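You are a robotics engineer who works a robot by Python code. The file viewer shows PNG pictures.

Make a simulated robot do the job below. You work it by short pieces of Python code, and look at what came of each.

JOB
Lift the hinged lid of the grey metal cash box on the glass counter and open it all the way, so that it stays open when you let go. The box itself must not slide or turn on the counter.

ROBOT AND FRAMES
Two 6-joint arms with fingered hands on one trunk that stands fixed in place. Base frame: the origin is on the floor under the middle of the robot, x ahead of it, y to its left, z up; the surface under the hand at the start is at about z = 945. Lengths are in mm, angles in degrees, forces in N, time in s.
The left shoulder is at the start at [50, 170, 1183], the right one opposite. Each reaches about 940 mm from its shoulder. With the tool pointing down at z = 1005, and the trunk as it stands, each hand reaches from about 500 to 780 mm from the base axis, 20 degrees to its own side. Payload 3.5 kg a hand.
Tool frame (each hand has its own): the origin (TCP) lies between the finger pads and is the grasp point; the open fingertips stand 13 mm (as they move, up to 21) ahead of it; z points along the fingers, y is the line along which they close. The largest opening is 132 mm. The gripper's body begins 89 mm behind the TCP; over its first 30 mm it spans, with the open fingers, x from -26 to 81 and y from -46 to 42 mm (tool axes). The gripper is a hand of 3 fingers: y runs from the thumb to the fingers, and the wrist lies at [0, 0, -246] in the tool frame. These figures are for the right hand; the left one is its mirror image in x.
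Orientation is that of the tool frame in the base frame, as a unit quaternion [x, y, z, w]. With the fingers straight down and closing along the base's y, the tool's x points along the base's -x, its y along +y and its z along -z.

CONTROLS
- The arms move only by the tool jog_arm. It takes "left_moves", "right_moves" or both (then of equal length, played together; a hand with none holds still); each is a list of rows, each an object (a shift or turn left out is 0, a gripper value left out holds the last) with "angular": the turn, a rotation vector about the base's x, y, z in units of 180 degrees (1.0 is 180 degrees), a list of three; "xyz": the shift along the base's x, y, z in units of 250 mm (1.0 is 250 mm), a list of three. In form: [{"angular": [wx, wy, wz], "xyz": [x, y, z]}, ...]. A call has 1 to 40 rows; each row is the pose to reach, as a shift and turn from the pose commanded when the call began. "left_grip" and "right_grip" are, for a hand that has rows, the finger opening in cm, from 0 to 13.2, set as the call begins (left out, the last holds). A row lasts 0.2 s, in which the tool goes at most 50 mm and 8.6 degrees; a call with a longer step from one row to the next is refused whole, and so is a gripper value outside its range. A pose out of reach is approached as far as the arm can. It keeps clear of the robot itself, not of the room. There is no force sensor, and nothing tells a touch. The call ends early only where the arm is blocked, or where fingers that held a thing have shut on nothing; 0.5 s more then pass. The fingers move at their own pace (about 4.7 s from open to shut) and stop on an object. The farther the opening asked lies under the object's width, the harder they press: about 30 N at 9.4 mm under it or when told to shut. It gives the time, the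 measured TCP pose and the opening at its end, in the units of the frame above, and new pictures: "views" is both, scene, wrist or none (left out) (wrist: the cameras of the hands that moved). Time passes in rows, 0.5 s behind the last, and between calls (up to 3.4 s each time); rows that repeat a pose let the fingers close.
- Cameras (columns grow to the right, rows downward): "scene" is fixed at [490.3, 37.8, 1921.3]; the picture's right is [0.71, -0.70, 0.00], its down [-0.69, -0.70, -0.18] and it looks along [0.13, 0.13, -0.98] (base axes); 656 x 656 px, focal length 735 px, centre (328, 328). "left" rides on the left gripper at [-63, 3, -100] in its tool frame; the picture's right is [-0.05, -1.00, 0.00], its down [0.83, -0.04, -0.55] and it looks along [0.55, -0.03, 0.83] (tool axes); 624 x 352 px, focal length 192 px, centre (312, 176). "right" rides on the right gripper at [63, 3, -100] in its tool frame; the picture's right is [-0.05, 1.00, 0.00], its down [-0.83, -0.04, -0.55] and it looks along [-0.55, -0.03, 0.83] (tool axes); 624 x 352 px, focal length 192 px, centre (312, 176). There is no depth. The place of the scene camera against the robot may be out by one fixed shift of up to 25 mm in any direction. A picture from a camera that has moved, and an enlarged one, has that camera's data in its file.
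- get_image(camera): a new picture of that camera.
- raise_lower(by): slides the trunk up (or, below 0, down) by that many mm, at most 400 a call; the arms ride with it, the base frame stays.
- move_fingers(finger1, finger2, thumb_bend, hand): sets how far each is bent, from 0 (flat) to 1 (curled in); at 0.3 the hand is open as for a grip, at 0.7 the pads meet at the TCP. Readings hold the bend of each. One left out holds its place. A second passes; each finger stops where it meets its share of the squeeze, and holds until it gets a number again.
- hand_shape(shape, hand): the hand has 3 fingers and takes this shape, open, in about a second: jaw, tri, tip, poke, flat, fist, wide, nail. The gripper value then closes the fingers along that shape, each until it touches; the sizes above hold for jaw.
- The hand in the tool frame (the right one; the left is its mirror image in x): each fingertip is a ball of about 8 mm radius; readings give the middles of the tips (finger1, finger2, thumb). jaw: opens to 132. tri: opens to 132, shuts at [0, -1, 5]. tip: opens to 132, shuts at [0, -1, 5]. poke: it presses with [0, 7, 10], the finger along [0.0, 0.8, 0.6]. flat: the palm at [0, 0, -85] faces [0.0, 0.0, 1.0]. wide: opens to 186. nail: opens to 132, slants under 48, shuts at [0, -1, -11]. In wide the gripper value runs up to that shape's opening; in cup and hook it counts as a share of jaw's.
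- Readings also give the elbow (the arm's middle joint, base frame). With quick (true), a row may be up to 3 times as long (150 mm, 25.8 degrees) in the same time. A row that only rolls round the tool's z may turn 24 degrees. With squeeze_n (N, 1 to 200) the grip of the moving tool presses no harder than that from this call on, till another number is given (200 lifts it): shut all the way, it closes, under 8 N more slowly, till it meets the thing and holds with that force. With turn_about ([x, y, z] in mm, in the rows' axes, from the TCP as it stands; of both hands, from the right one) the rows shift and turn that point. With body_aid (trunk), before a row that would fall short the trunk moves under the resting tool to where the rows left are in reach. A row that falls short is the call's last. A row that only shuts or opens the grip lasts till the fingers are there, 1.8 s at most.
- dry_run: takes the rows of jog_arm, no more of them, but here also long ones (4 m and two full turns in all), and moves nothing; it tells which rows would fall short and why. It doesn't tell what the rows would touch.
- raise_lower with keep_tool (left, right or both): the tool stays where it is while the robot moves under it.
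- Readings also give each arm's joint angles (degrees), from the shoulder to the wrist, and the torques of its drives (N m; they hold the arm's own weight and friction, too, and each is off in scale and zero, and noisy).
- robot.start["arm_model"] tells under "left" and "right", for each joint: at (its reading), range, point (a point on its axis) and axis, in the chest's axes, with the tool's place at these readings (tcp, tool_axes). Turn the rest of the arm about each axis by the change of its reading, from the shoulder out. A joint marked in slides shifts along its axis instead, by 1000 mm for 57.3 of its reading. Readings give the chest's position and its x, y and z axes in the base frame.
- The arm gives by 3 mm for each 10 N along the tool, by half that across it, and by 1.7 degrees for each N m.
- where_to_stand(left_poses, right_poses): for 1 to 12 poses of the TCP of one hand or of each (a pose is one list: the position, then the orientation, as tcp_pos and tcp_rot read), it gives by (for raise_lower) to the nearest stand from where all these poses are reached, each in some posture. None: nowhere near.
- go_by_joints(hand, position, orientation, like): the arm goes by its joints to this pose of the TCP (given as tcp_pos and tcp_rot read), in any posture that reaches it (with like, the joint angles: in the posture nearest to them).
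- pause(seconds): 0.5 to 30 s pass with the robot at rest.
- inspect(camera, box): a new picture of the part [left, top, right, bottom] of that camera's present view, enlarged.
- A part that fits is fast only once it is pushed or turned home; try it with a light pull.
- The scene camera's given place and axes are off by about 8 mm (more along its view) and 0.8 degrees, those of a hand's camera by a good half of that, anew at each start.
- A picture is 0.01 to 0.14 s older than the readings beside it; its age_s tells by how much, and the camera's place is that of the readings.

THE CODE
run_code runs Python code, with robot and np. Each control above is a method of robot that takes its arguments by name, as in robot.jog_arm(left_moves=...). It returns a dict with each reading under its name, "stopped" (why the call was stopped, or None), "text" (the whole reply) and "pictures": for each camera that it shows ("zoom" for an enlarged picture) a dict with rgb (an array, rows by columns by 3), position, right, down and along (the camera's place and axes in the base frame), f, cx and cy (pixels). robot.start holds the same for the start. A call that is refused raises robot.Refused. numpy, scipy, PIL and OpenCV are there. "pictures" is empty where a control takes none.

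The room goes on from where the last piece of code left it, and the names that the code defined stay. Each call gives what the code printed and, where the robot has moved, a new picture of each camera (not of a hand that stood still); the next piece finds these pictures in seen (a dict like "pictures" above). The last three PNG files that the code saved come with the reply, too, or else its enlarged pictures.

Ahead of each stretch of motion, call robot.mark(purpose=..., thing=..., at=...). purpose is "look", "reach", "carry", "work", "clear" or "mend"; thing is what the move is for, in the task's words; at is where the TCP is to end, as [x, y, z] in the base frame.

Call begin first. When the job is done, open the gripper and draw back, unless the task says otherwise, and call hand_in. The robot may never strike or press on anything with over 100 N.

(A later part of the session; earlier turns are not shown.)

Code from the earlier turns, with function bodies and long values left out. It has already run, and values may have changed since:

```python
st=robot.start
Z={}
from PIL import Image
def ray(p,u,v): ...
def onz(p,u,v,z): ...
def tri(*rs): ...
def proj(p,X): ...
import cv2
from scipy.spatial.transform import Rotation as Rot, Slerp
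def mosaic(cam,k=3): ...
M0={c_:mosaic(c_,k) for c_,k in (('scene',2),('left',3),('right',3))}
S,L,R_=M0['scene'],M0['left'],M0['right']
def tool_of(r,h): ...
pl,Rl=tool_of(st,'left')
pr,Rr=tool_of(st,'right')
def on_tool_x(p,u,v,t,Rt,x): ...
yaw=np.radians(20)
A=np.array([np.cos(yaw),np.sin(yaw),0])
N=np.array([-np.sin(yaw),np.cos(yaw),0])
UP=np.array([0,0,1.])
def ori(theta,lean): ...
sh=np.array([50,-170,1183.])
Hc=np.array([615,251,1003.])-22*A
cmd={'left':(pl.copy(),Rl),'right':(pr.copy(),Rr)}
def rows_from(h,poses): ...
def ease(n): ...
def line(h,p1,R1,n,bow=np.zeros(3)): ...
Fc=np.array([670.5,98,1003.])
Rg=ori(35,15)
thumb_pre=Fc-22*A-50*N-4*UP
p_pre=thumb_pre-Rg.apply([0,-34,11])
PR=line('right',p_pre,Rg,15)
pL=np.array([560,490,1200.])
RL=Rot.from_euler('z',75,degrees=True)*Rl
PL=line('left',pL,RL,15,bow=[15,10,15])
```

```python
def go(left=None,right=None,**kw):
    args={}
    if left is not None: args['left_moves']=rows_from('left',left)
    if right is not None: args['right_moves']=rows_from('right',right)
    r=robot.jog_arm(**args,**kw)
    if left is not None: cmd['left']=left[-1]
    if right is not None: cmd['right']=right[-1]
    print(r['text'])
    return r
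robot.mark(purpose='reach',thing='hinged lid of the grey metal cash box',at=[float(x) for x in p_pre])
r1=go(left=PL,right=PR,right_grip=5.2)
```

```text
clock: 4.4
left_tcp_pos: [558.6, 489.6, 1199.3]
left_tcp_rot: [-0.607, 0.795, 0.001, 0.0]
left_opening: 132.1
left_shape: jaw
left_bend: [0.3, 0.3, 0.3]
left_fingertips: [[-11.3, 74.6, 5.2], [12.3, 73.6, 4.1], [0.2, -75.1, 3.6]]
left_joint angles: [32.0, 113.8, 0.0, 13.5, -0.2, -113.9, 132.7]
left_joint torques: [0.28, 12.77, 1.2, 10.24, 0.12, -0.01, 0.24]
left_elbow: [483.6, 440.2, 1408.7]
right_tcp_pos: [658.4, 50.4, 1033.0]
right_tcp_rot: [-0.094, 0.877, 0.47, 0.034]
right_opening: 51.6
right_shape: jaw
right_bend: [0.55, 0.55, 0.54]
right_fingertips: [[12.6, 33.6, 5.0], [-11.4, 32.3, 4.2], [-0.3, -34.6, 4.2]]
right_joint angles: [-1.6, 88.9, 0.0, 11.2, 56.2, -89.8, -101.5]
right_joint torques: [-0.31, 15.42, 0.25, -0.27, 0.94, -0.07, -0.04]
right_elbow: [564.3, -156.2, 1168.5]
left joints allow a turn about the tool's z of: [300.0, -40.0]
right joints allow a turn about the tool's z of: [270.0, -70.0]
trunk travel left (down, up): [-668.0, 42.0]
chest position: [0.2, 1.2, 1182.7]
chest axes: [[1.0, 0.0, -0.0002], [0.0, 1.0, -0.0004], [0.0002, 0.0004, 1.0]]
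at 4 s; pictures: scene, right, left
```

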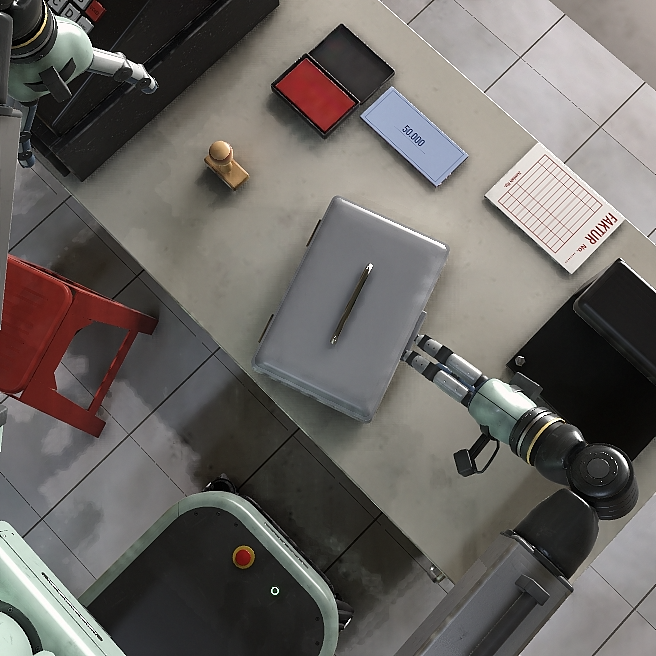

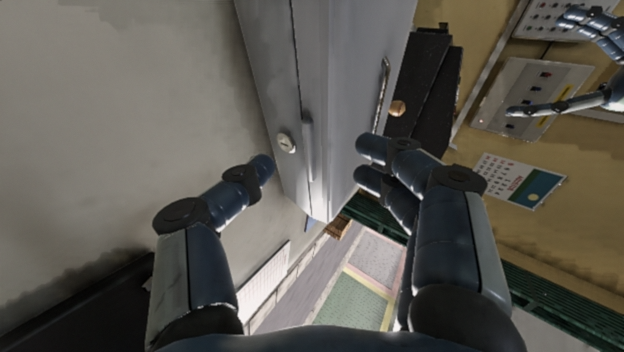

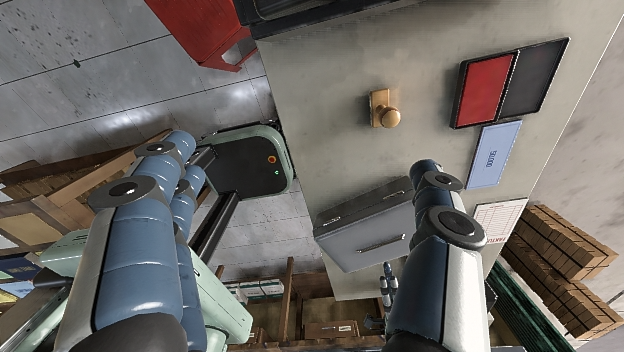

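```python
M1={c_:mosaic(c_,k) for c_,k in (('scene',2),('left',3),('right',3))}
Z['s2']=robot.inspect(camera='scene',box=[235,185,475,425])['pictures']['zoom']
Image.fromarray(Z['s2']['rgb']).resize((1312,1312),Image.LANCZOS).save('s2.png')
for c_ in ('left','right'): Image.fromarray(M1[c_]['rgb']).save(f'm1_{c_}.png')
```

```text
at 4 s; pictures: s2.png, m1_left.png, m1_right.png
```

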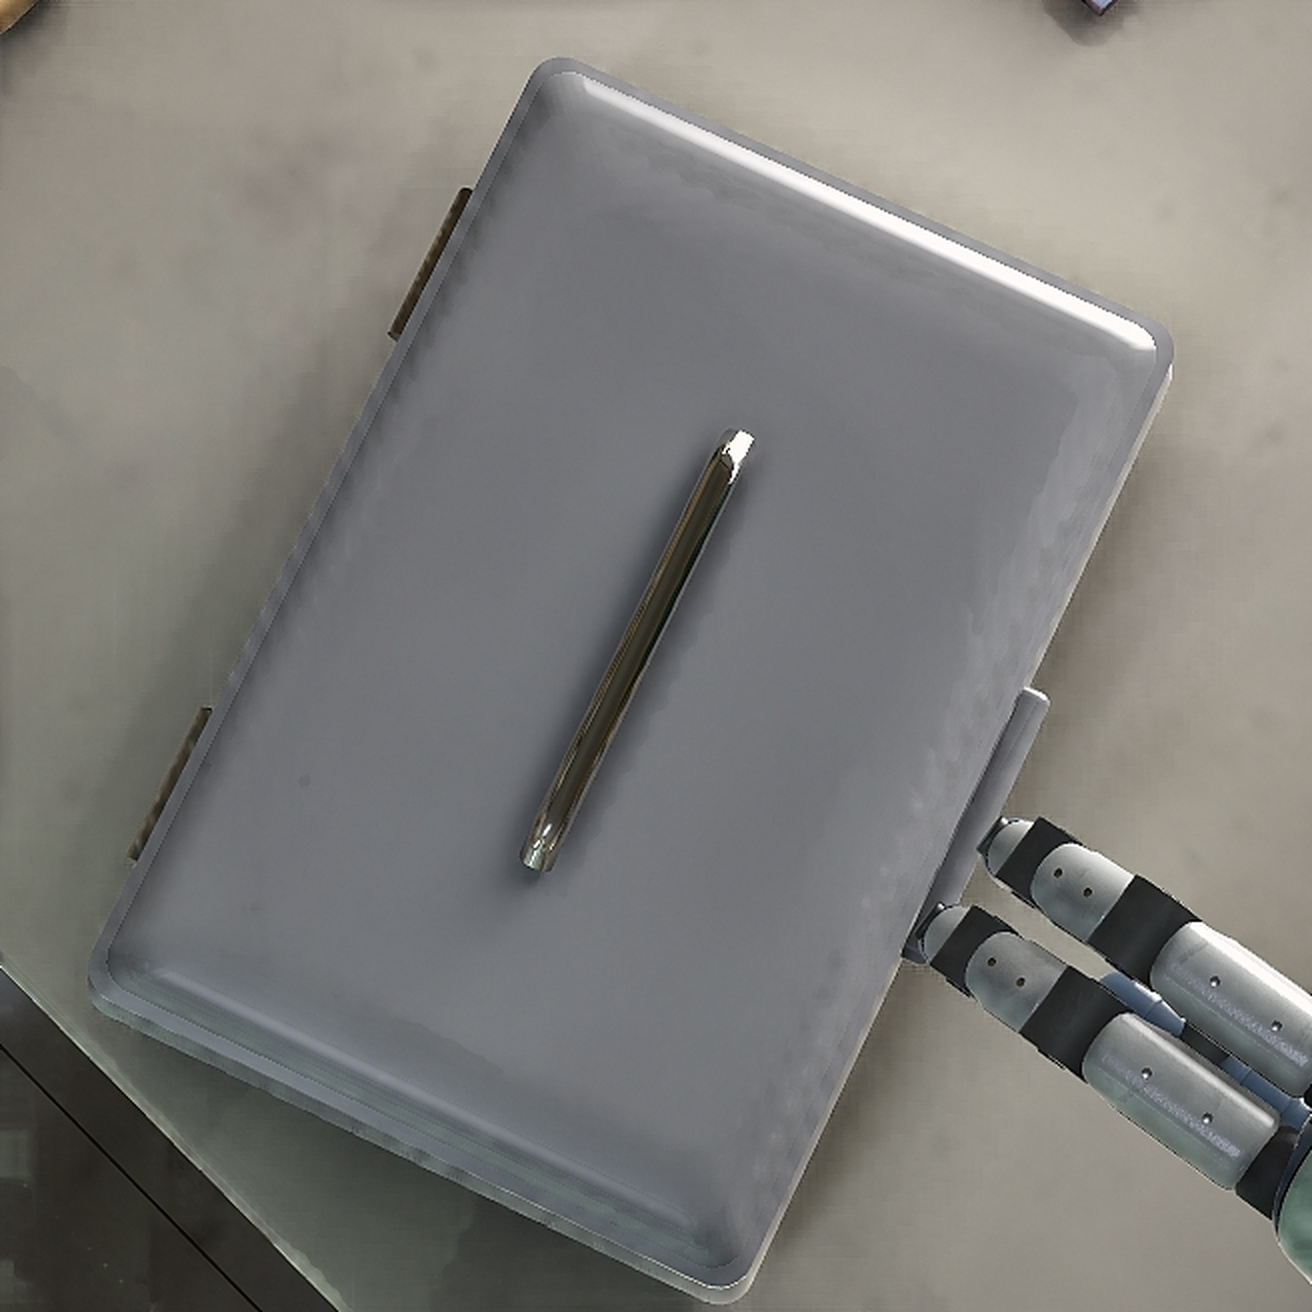

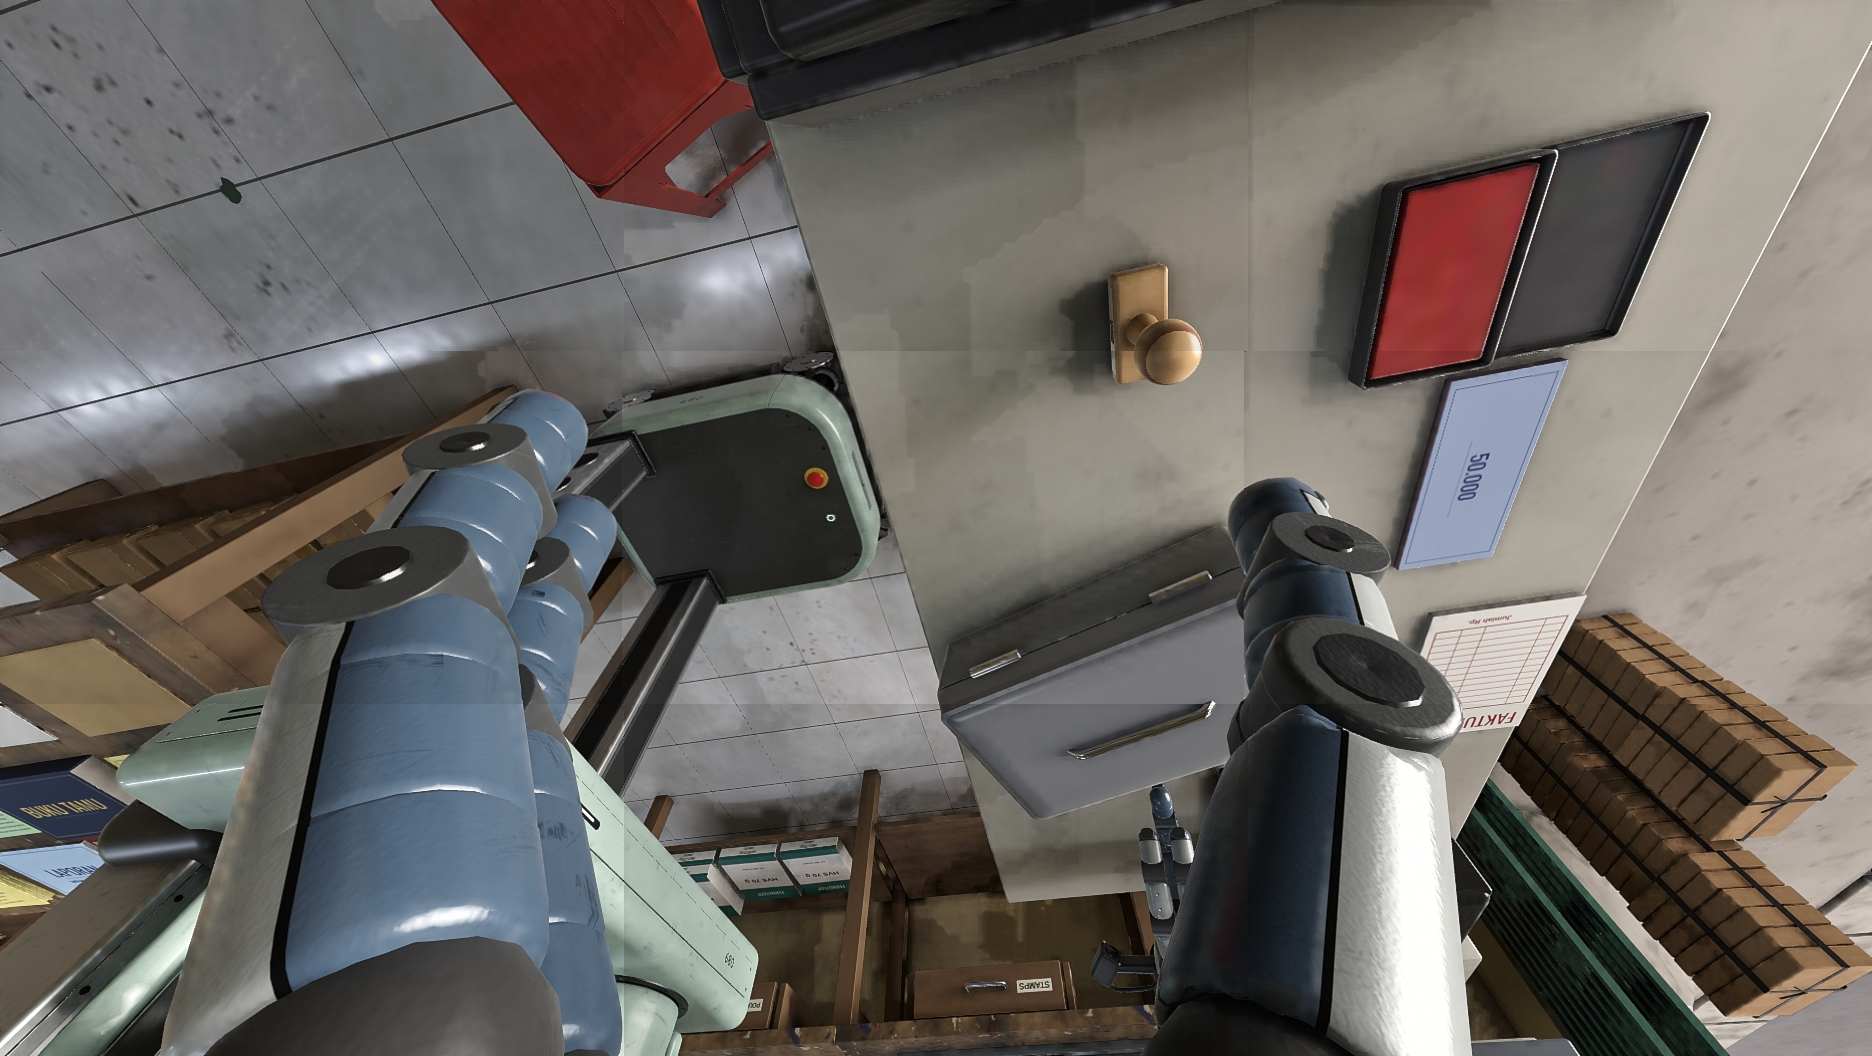

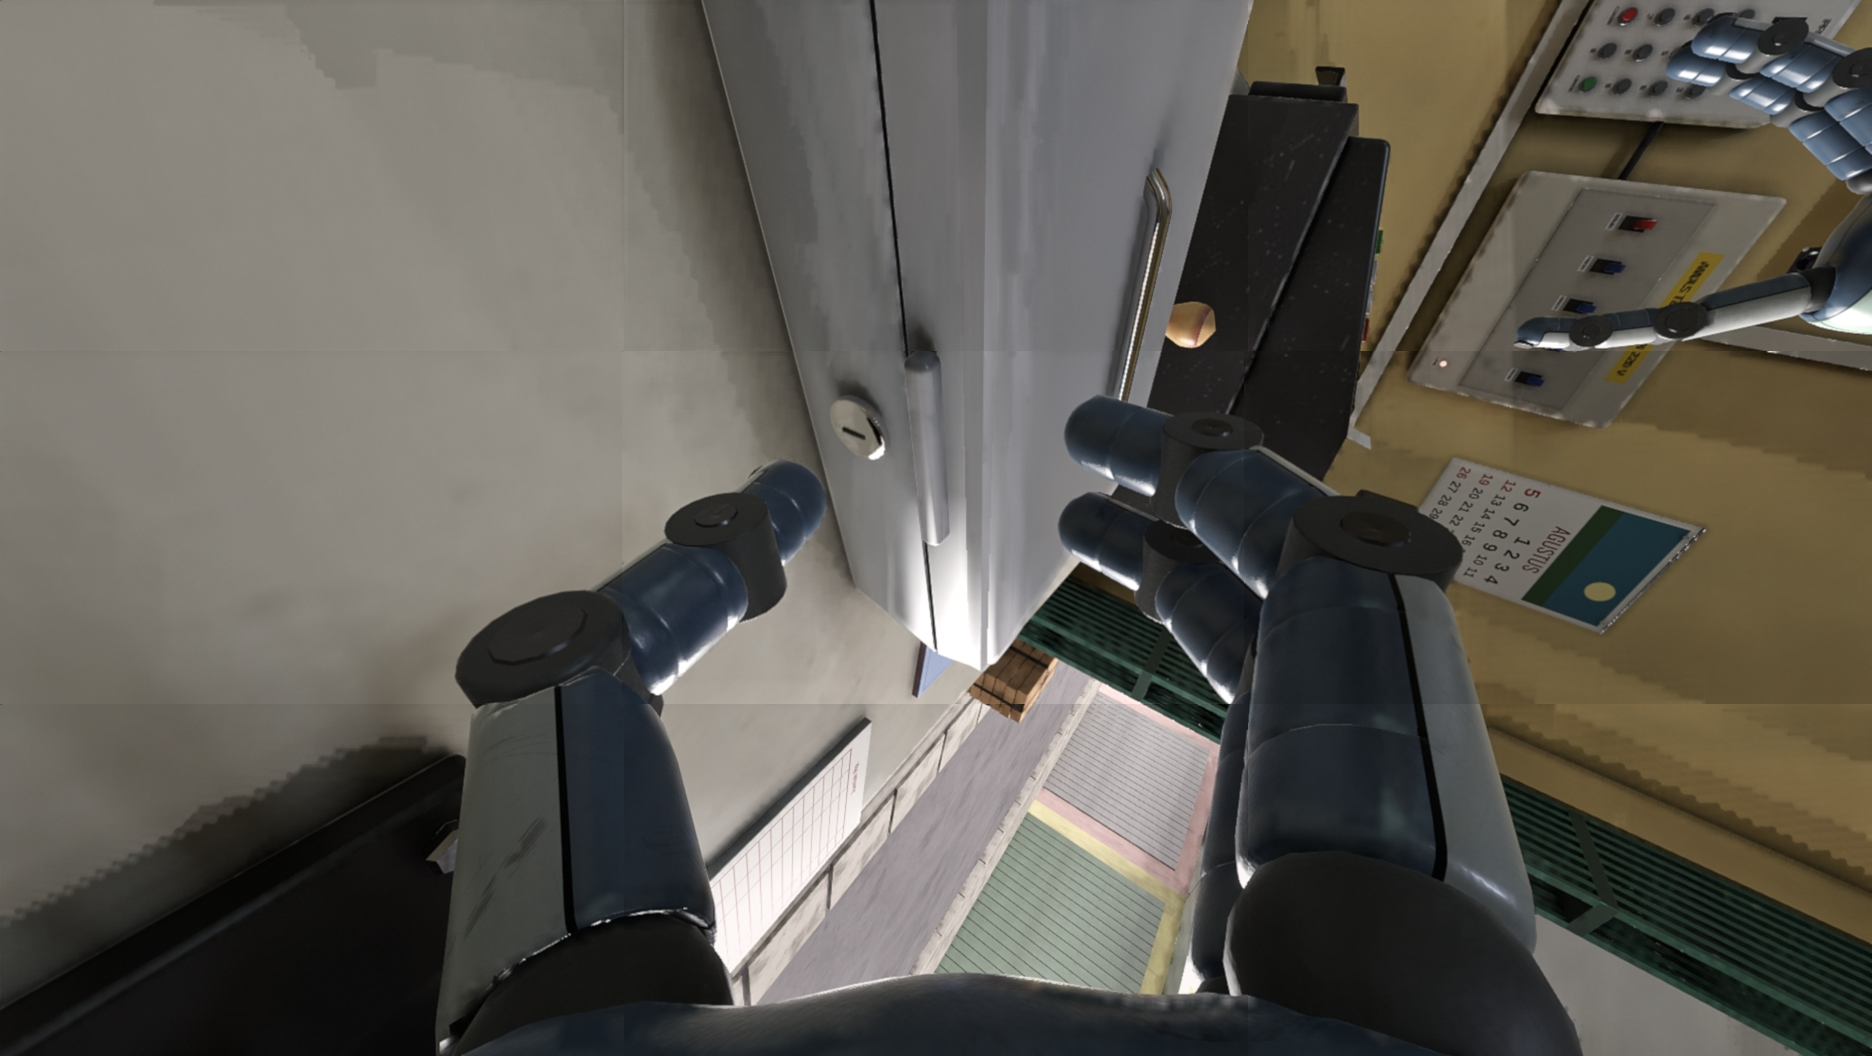

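```python
from scipy.optimize import least_squares
def scaled(p,k):
    q=dict(p);q.update(f=p['f']*k,cx=p['cx']*k,cy=p['cy']*k);return q
V={'S':(M0['scene'],0),'s2':(scaled(Z['s2'],2),0),'L0':(M0['left'],1),'L1':(M1['left'],1),'R0':(M0['right'],2),'R1':(M1['right'],2)}
obs={
'lock':{'R0':(1713,282),'R1':(854,433)},
'botfar':{'R0':(1597,495),'R1':(855,586)},
'seamfar':{'R0':(1699,578),'R1':(935,651)},
'lipfar':{'R0':(1776,402),'R1':(934,543),'s2':(1047,698),'L0':(1164,317)},
'lipnear':{'R0':(1851,181),'R1':(922,368),'S':(808,721),'L0':(1177,501)},
'hnear':{'s2':(534,866),'L1':(1072,755),'R1':(1153,173)},
'hfar':{'s2':(741,434),'L0':(861,352),'L1':(1213,706)},
'h1a':{'s2':(137,860),'L1':(972,674)},'h1b':{'s2':(211,711),'L1':(1019,654)},
'h2a':{'s2':(398,338),'L1':(1151,600)},'h2b':{'s2':(470,191),'L1':(1210,575)},
'stamp':{'S':(441,303),'L1':(1167,351),'R1':(1191,325)},
'b1':{'S':(784,173),'L1':(1568,360)},'b2':{'S':(937,313),'L1':(1494,556),'R0':(1601,700),'R1':(919,696)},
'b3':{'S':(721,233),'L1':(1450,381)},'b4':{'L1':(1402,568),'R0':(1668,621),'s2':(1101,8)},
'txt':{'S':(827,271),'L1':(1473,477),'R0':(1771,657)},
'bolt':{'S':(1040,721),'L0':(1548,142)},
'f1':{'S':(970,394),'L1':(1432,613),'R1':(871,720)},'f2':{'S':(1077,287),'L1':(1585,596)},
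'ring':{'S':(549,1181),'L1':(830,517)},
'i1':{'S':(612,115),'L1':(1538,163)},'i2':{'S':(551,173),'L1':(1405,194)},'i3':{'S':(651,263),'L1':(1371,377)},'i4':{'S':(712,207),'L1':(1481,358)},
}
def tips(r,h):
    t,Rt=tool_of(r,h);return t+Rt.apply(r[h+'_fingertips'])
known=[('R1',tips(r1,'right')[0],(1101,432),4),('R1',tips(r1,'right')[1],(1091,526),4),('R1',tips(r1,'right')[2],(790,496),4),
('R0',tips(st,'right')[0],(1302,427),5),('R0',tips(st,'right')[2],(611,508),5),
('L0',tips(st,'left')[0],(543,430),5),('L0',tips(st,'left')[1],(580,528),5),('L0',tips(st,'left')[2],(1270,516),5),
('R1',tips(r1,'left')[2],(1535,332),4),('L1',tips(r1,'right')[2],(1160,797),3)]
def fixcam(p,c6):
    B=np.stack([p['right'],p['down'],p['along']],1)
    q=dict(p);q['position']=p['position']+B@c6[:3]
    B2=B@Rot.from_rotvec(np.radians(c6[3:])).as_matrix()
    q['right'],q['down'],q['along']=B2.T;return q
names=list(obs)
X0=np.array([tri(*[ray(V[v][0],*uv) for v,uv in obs[n].items()])[0] for n in names])
def res(x):
    C=x[:18].reshape(3,6);X=x[18:].reshape(-1,3)
    W={v:fixcam(p,C[i]) for v,(p,i) in V.items()}
    r=[C[0]/[18,18,18,.8,.8,.8],C[1]/[3,3,4,.45,.45,.45],C[2]/[3,3,4,.45,.45,.45]]
    for n,Xn in zip(names,X):
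        for v,uv in obs[n].items(): r.append((proj(W[v],Xn)-uv)/(3 if v=='s2' else 1.2 if v=='S' else 2))
    for v,Xk,uv,s in known: r.append((proj(W[v],Xk)-uv)/s)
    return np.concatenate(r)
sol=least_squares(res,np.concatenate([np.zeros(18),X0.ravel()]),loss='soft_l1')
C=sol.x[:18].reshape(3,6);X=dict(zip(names,sol.x[18:].reshape(-1,3)))
W={v:fixcam(p,C[i]) for v,(p,i) in V.items()}
print(C,np.sqrt(np.mean(sol.fun**2)))
for n in names: print(n,X[n],{v:(proj(W[v],X[n])-uv).round(0).tolist() for v,uv in obs[n].items()})
for v,Xk,uv,s in known: print(v,proj(W[v],Xk)-uv)
```

```text
[[ 3.2 -1.2  3.8  0.1 -1.1  0. ]
 [ 5.   1.   1.3  0.2 -0.5 -0.1]
 [-1.7  3.3 -4.   0.4 -0.3  0.5]] 0.6783707299864981
lock [671.7  87.6 979.7] {'R0': [-1.0, -1.0], 'R1': [2.0, 0.0]}
botfar [773.3 133.4 950.1] {'R0': [-1.0, -1.0], 'R1': [2.0, 0.0]}
seamfar [784.2 133.9 999.4] {'R0': [-1.0, -0.0], 'R1': [4.0, -0.0]}
lipfar [ 704.4   98.3 1007.6] {'R0': [-1.0, 2.0], 'R1': [1.0, 1.0], 's2': [-2.0, 3.0], 'L0': [-1.0, 0.0]}
lipnear [ 641.6   75.6 1006.7] {'R0': [5.0, 1.0], 'R1': [-6.0, -1.0], 'S': [0.0, 0.0], 'L0': [1.0, -5.0]}
hnear [ 591.7  151.2 1028.9] {'s2': [1.0, -2.0], 'L1': [-1.0, 0.0], 'R1': [-0.0, -1.0]}
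hfar [ 695.3  188.9 1028.8] {'s2': [0.0, 1.0], 'L0': [-0.0, 0.0], 'L1': [2.0, -1.0]}
h1a [529.9 221.1 998.8] {'s2': [-1.0, 0.0], 'L1': [1.0, -0.0]}
h1b [566.7 234.5 998.3] {'s2': [-0.0, 0.0], 'L1': [0.0, -0.0]}
h2a [661.2 268.4 998.9] {'s2': [0.0, -0.0], 'L1': [-0.0, 0.0]}
h2b [699.1 282.4 998.8] {'s2': [0.0, -0.0], 'L1': [-1.0, 0.0]}
stamp [ 669.4  442.1 1006.4] {'S': [0.0, 1.0], 'L1': [1.0, -1.0], 'R1': [1.0, -0.0]}
b1 [920.9 365.5 951.4] {'S': [0.0, -0.0], 'L1': [-0.0, 0.0]}
b2 [920.7 216.  951.1] {'S': [-0.0, -1.0], 'L1': [-3.0, 0.0], 'R0': [0.0, -0.0], 'R1': [-0.0, 1.0]}
b3 [857.2 365.3 949.7] {'S': [-0.0, 0.0], 'L1': [0.0, -0.0]}
b4 [857.6 217.  950.4] {'L1': [-3.0, 1.0], 'R0': [-0.0, -0.0], 's2': [1.0, -2.0]}
txt [888.6 291.4 951.4] {'S': [0.0, 0.0], 'L1': [0.0, -1.0], 'R0': [0.0, -0.0]}
bolt [755.8 -28.8 963.7] {'S': [-0.0, 0.0], 'L0': [0.0, -0.0]}
f1 [894.3 159.4 948.8] {'S': [-0.0, -1.0], 'L1': [-1.0, 3.0], 'R1': [-1.0, -0.0]}
f2 [1003.2  159.7  950.8] {'S': [-0.0, 0.0], 'L1': [1.0, -0.0]}
ring [207.4 -45.1 264. ] {'S': [-0.0, 0.0], 'L1': [2.0, 0.0]}
i1 [862.5 480.9 959.5] {'S': [-0.0, 1.0], 'L1': [1.0, -0.0]}
i2 [801.5 480.3 958.8] {'S': [0.0, -0.0], 'L1': [-1.0, 0.0]}
i3 [804.  381.8 957.1] {'S': [0.0, -0.0], 'L1': [-1.0, 0.0]}
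i4 [863.8 381.1 958.3] {'S': [0.0, -0.0], 'L1': [-1.0, 0.0]}
R1 [-0.9 -7. ]
R1 [-6.1  0. ]
R1 [-8.6  2.6]
R0 [4.9 0.1]
R0 [4.5 6.1]
L0 [-0.1 -1. ]
L0 [-0.1  3.7]
L0 [5.6 3. ]
R1 [-0.5 -1.3]
L1 [0.1 0.5]
at 4 s; pictures: none, as the robot has not moved
```

```python
H=np.array([614.3,251.6,998.8])
B=np.stack([A,N,UP],1)
def tobox(p): return (np.array(p)-H)@B
for n in ('lock','botfar','seamfar','lipfar','lipnear','hnear','hfar','h1a','h2b'): print(n,tobox(X[n]))
print('tips',tobox(tips(r1,'right')))
Z['r4']=robot.inspect(camera='right',box=[230,105,390,195])['pictures']['zoom']
Image.fromarray(Z['r4']['rgb']).resize((1872,1056),Image.LANCZOS).save('r4.png')
from PIL import ImageDraw
im=Image.new('RGB',(1200,1200),'white');d=ImageDraw.Draw(im)
def px(n,z): return ((n+210)*12,(40-z)*12)
for g in range(-210,-109,10): d.line([px(g,40),px(g,-60)],fill=(225,225,225));d.text(px(g,39),str(g),fill='black')
for g in range(-60,41,10): d.line([px(-210,g),px(-110,g)],fill=(225,225,225));d.text(px(-210,g),str(g),fill='black')
lines=[('R1',(893,220),'black'),('R0',(1733,485),'black'),('R1',(760,220),'gray'),('R0',(1655,220),'gray'),
('R1',(914,450),'red'),('R1',(944,450),'orange'),('R0',(1800,290),'red'),('R0',(1845,300),'orange'),('L0',(1172,400),'magenta'),('s2',(1018,770),'magenta'),
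('R1',(957,220),'blue'),('R0',(1790,500),'blue'),('L0',(1146,250),'cyan'),('s2',(1090,548),'cyan'),('R1',(985,220),'green'),('R0',(1820,500),'green')]
for v,uv,col in lines:
    o,dd=ray(W[v],*uv);o=tobox(o);dd=dd@B
    t=(np.array([-170,0])-o[1:])@dd[1:]/(dd[1:]@dd[1:])
    p0=o+dd*(t-120);p1=o+dd*(t+120);d.line([px(*p0[1:]),px(*p1[1:])],fill=col);pm=o+dd*(t-25);d.text(px(*pm[1:]),v,fill=col)
im.save('sec.png')
t,Rt=tool_of(r1,'right')
print('thumb joints',on_tool_x(W['R1'],716,518,t,Rt,8),on_tool_x(W['R1'],537,640,t,Rt,9),on_tool_x(W['R1'],790,496,t,Rt,0))
print('finger joints',on_tool_x(W['R1'],1212,428,t,Rt,20),on_tool_x(W['R1'],1375,532,t,Rt,21),on_tool_x(W['R1'],1101,432,t,Rt,12))
```

```text
lock [  -2.2 -173.7  -19.1]
botfar [ 109.  -165.5  -48.7]
seamfar [ 119.4 -168.7    0.6]
lipfar [  32.3 -174.9    8.8]
lipnear [ -34.6 -174.8    7.9]
hnear [-55.6 -86.6  30.1]
hfar [ 54.6 -86.6  30. ]
h1a [-89.8   0.2  -0. ]
h2b [90.2 -0.   0. ]
tips [[ -38.3 -178.2   57. ]
 [ -15.3 -184.6   60. ]
 [ -26.  -220.8    3.6]]
thumb joints [  8.  -40.2 -16.4] [  9.  -54.3 -47.7] [  0.  -32.7   4.6]
finger joints [ 20.   46.6 -15.4] [ 21.   52.  -48.6] [12.  33.3  2.9]
at 4 s; pictures: r4.png, sec.png
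```

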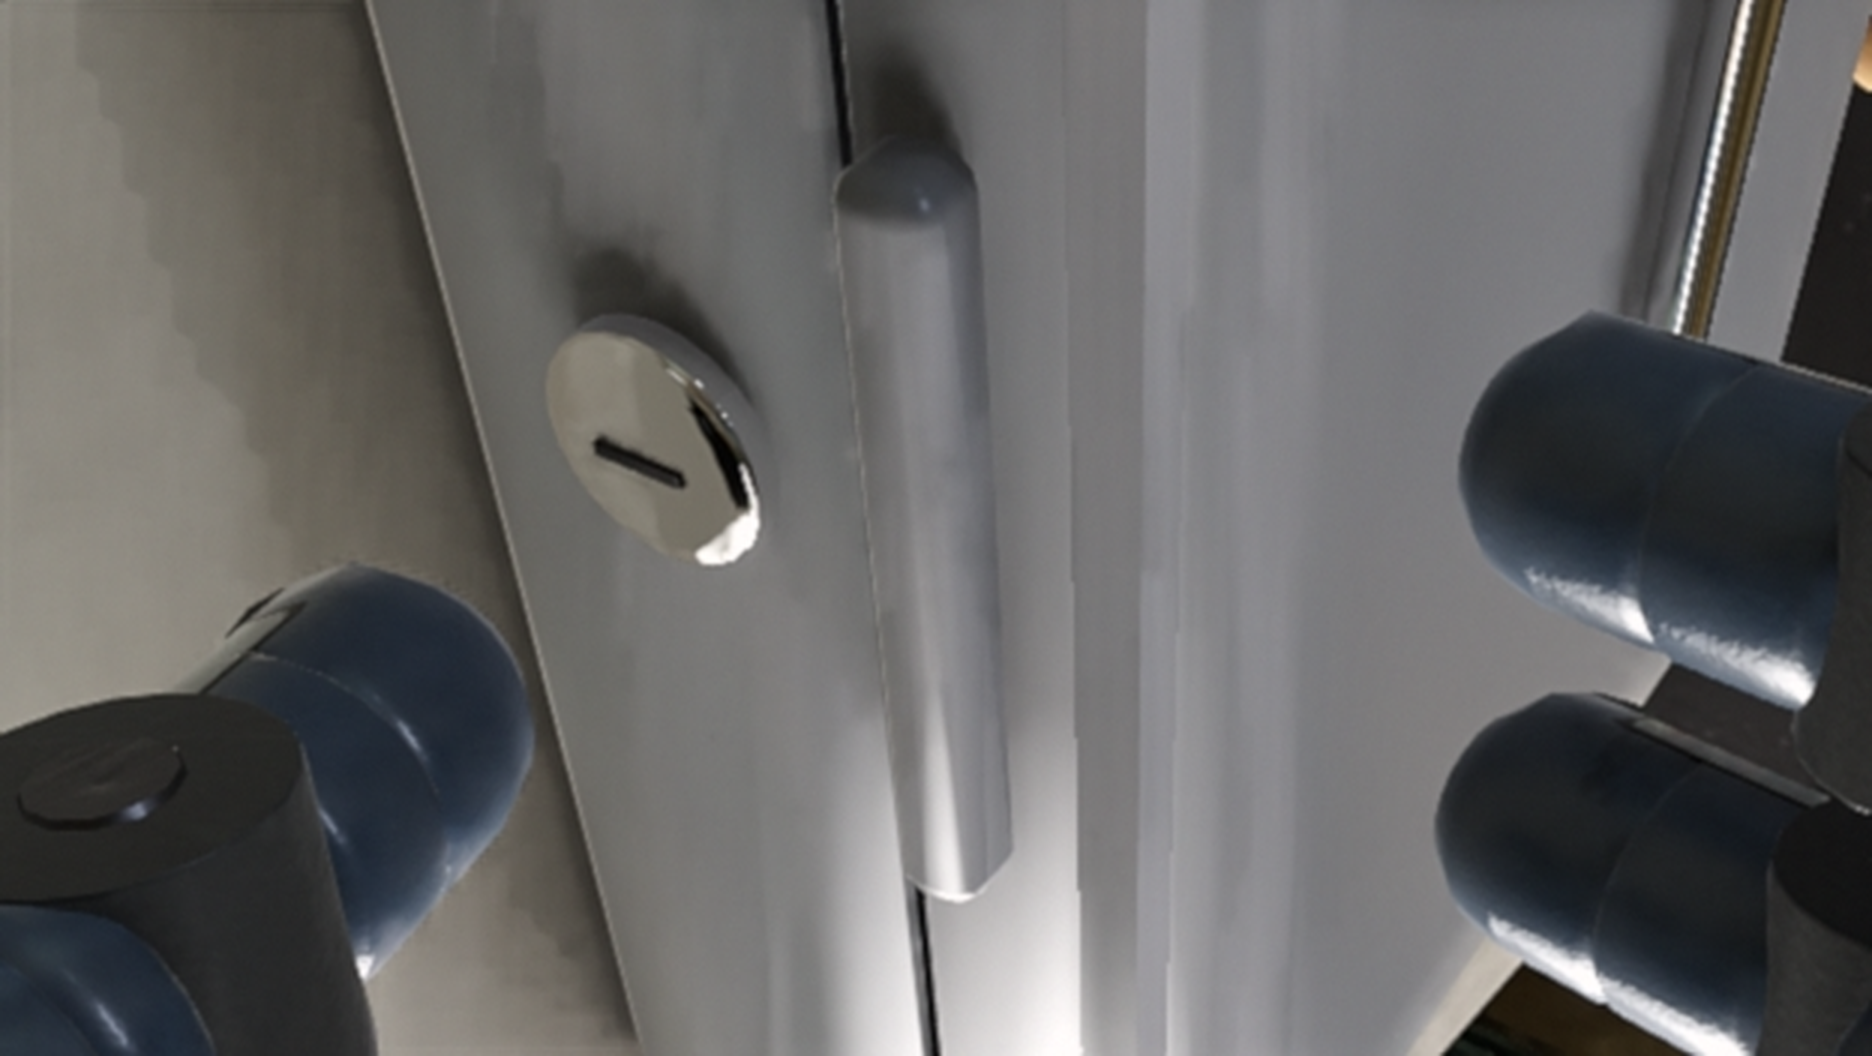

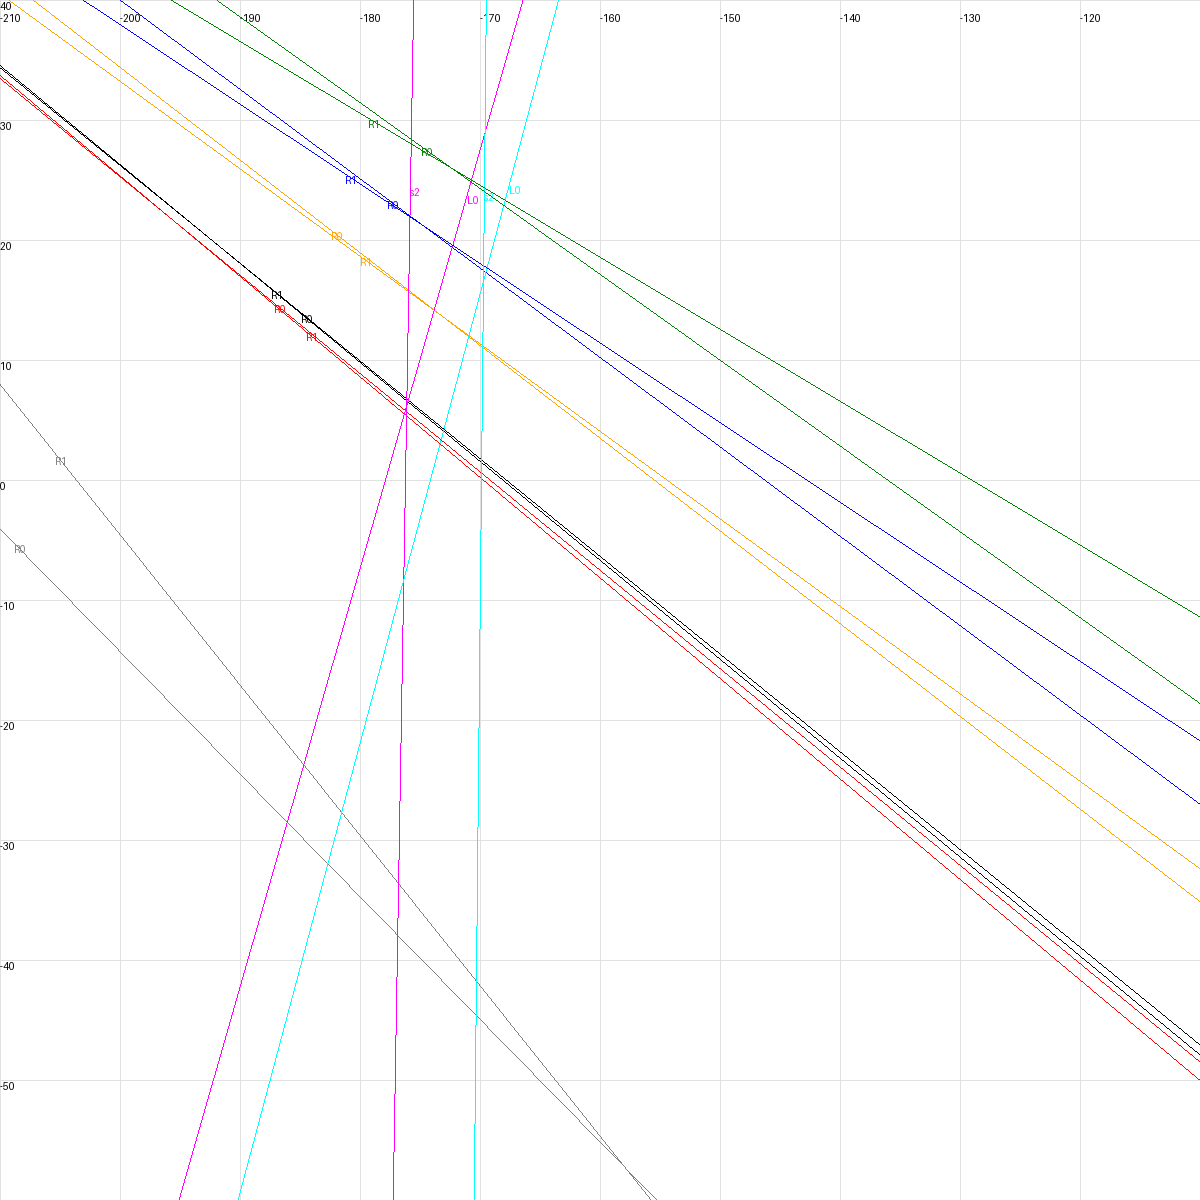

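```python
TH=np.array([-0.3,-34.6,4.2])
th_now=tobox(tips(r1,'right')[2])
p0,R0=cmd['right']
OFF=(p0+R0.apply(TH))-tips(r1,'right')[2]   # commanded minus measured
print('offset',OFF)
p1=p0+B@(np.array([-22,-181,-7.])-th_now)
robot.mark(purpose='reach',thing='lip of the cash box lid',at=[float(x) for x in p1-OFF])
r2=go(right=line('right',p1,R0,6,bow=[0,0,-2]))
M2=mosaic('right',3);Image.fromarray(M2['rgb']).save('m2.png')
Z['r5']=robot.inspect(camera='right',box=[230,105,390,195])['pictures']['zoom']
Image.fromarray(Z['r5']['rgb']).resize((1872,1056),Image.LANCZOS).save('r5.png')
Z['s3']=robot.inspect(camera='scene',box=[235,185,475,425])['pictures']['zoom']
Image.fromarray(Z['s3']['rgb']).resize((1312,1312),Image.LANCZOS).save('s3.png')
print(tobox(tips(r2,'right')))
W2=fixcam(M2,C[2])
for n in ('lock','botfar','seamfar','lipfar','lipnear','hnear','hfar'): print(n,proj(W2,X[n]))
```

```text
offset [ 2.1  2.3 -0.1]
clock: 6.0
left_tcp_pos: [558.6, 489.6, 1199.3]
left_tcp_rot: [-0.607, 0.795, 0.001, 0.0]
left_opening: 132.1
left_shape: jaw
left_bend: [0.3, 0.3, 0.3]
left_fingertips: [[-11.3, 74.6, 5.2], [12.3, 73.6, 4.1], [0.2, -75.1, 3.6]]
left_joint angles: [32.0, 113.8, 0.0, 13.5, -0.2, -113.9, 132.7]
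left_joint torques: [0.61, 12.14, 1.11, 9.81, 0.12, 0.04, 0.21]
left_elbow: [483.6, 440.2, 1408.7]
right_tcp_pos: [649.4, 89.8, 1023.1]
right_tcp_rot: [-0.094, 0.877, 0.47, 0.034]
right_opening: 51.6
right_shape: jaw
right_bend: [0.55, 0.55, 0.54]
right_fingertips: [[12.6, 33.6, 5.0], [-11.4, 32.3, 4.2], [-0.3, -34.6, 4.2]]
right_joint angles: [-5.1, 87.9, 0.0, 10.8, 56.2, -86.3, -100.3]
right_joint torques: [-0.72, 15.18, 0.32, -0.78, 0.97, 0.06, -0.04]
right_elbow: [556.5, -127.8, 1164.0]
right joints allow a turn about the tool's z of: [270.0, -70.0]
trunk travel left (down, up): [-668.0, 42.0]
chest position: [0.1, -0.2, 1181.7]
chest axes: [[1.0, 0.0, -0.0002], [0.0, 1.0, -0.0005], [0.0002, 0.0005, 1.0]]
[[ -33.2 -138.1   47.1]
 [ -10.3 -144.5   50.1]
 [ -21.  -180.7   -6.3]]
lock [797.4 512.3]
botfar [822.1 650.5]
seamfar [911.3 726.5]
lipfar [894.1 634.5]
lipnear [852.8 454.8]
hnear [1146.9  207.4]
hfar [1085.   520.9]
at 6 s; pictures: scene, right, m2.png, r5.png, s3.png
```

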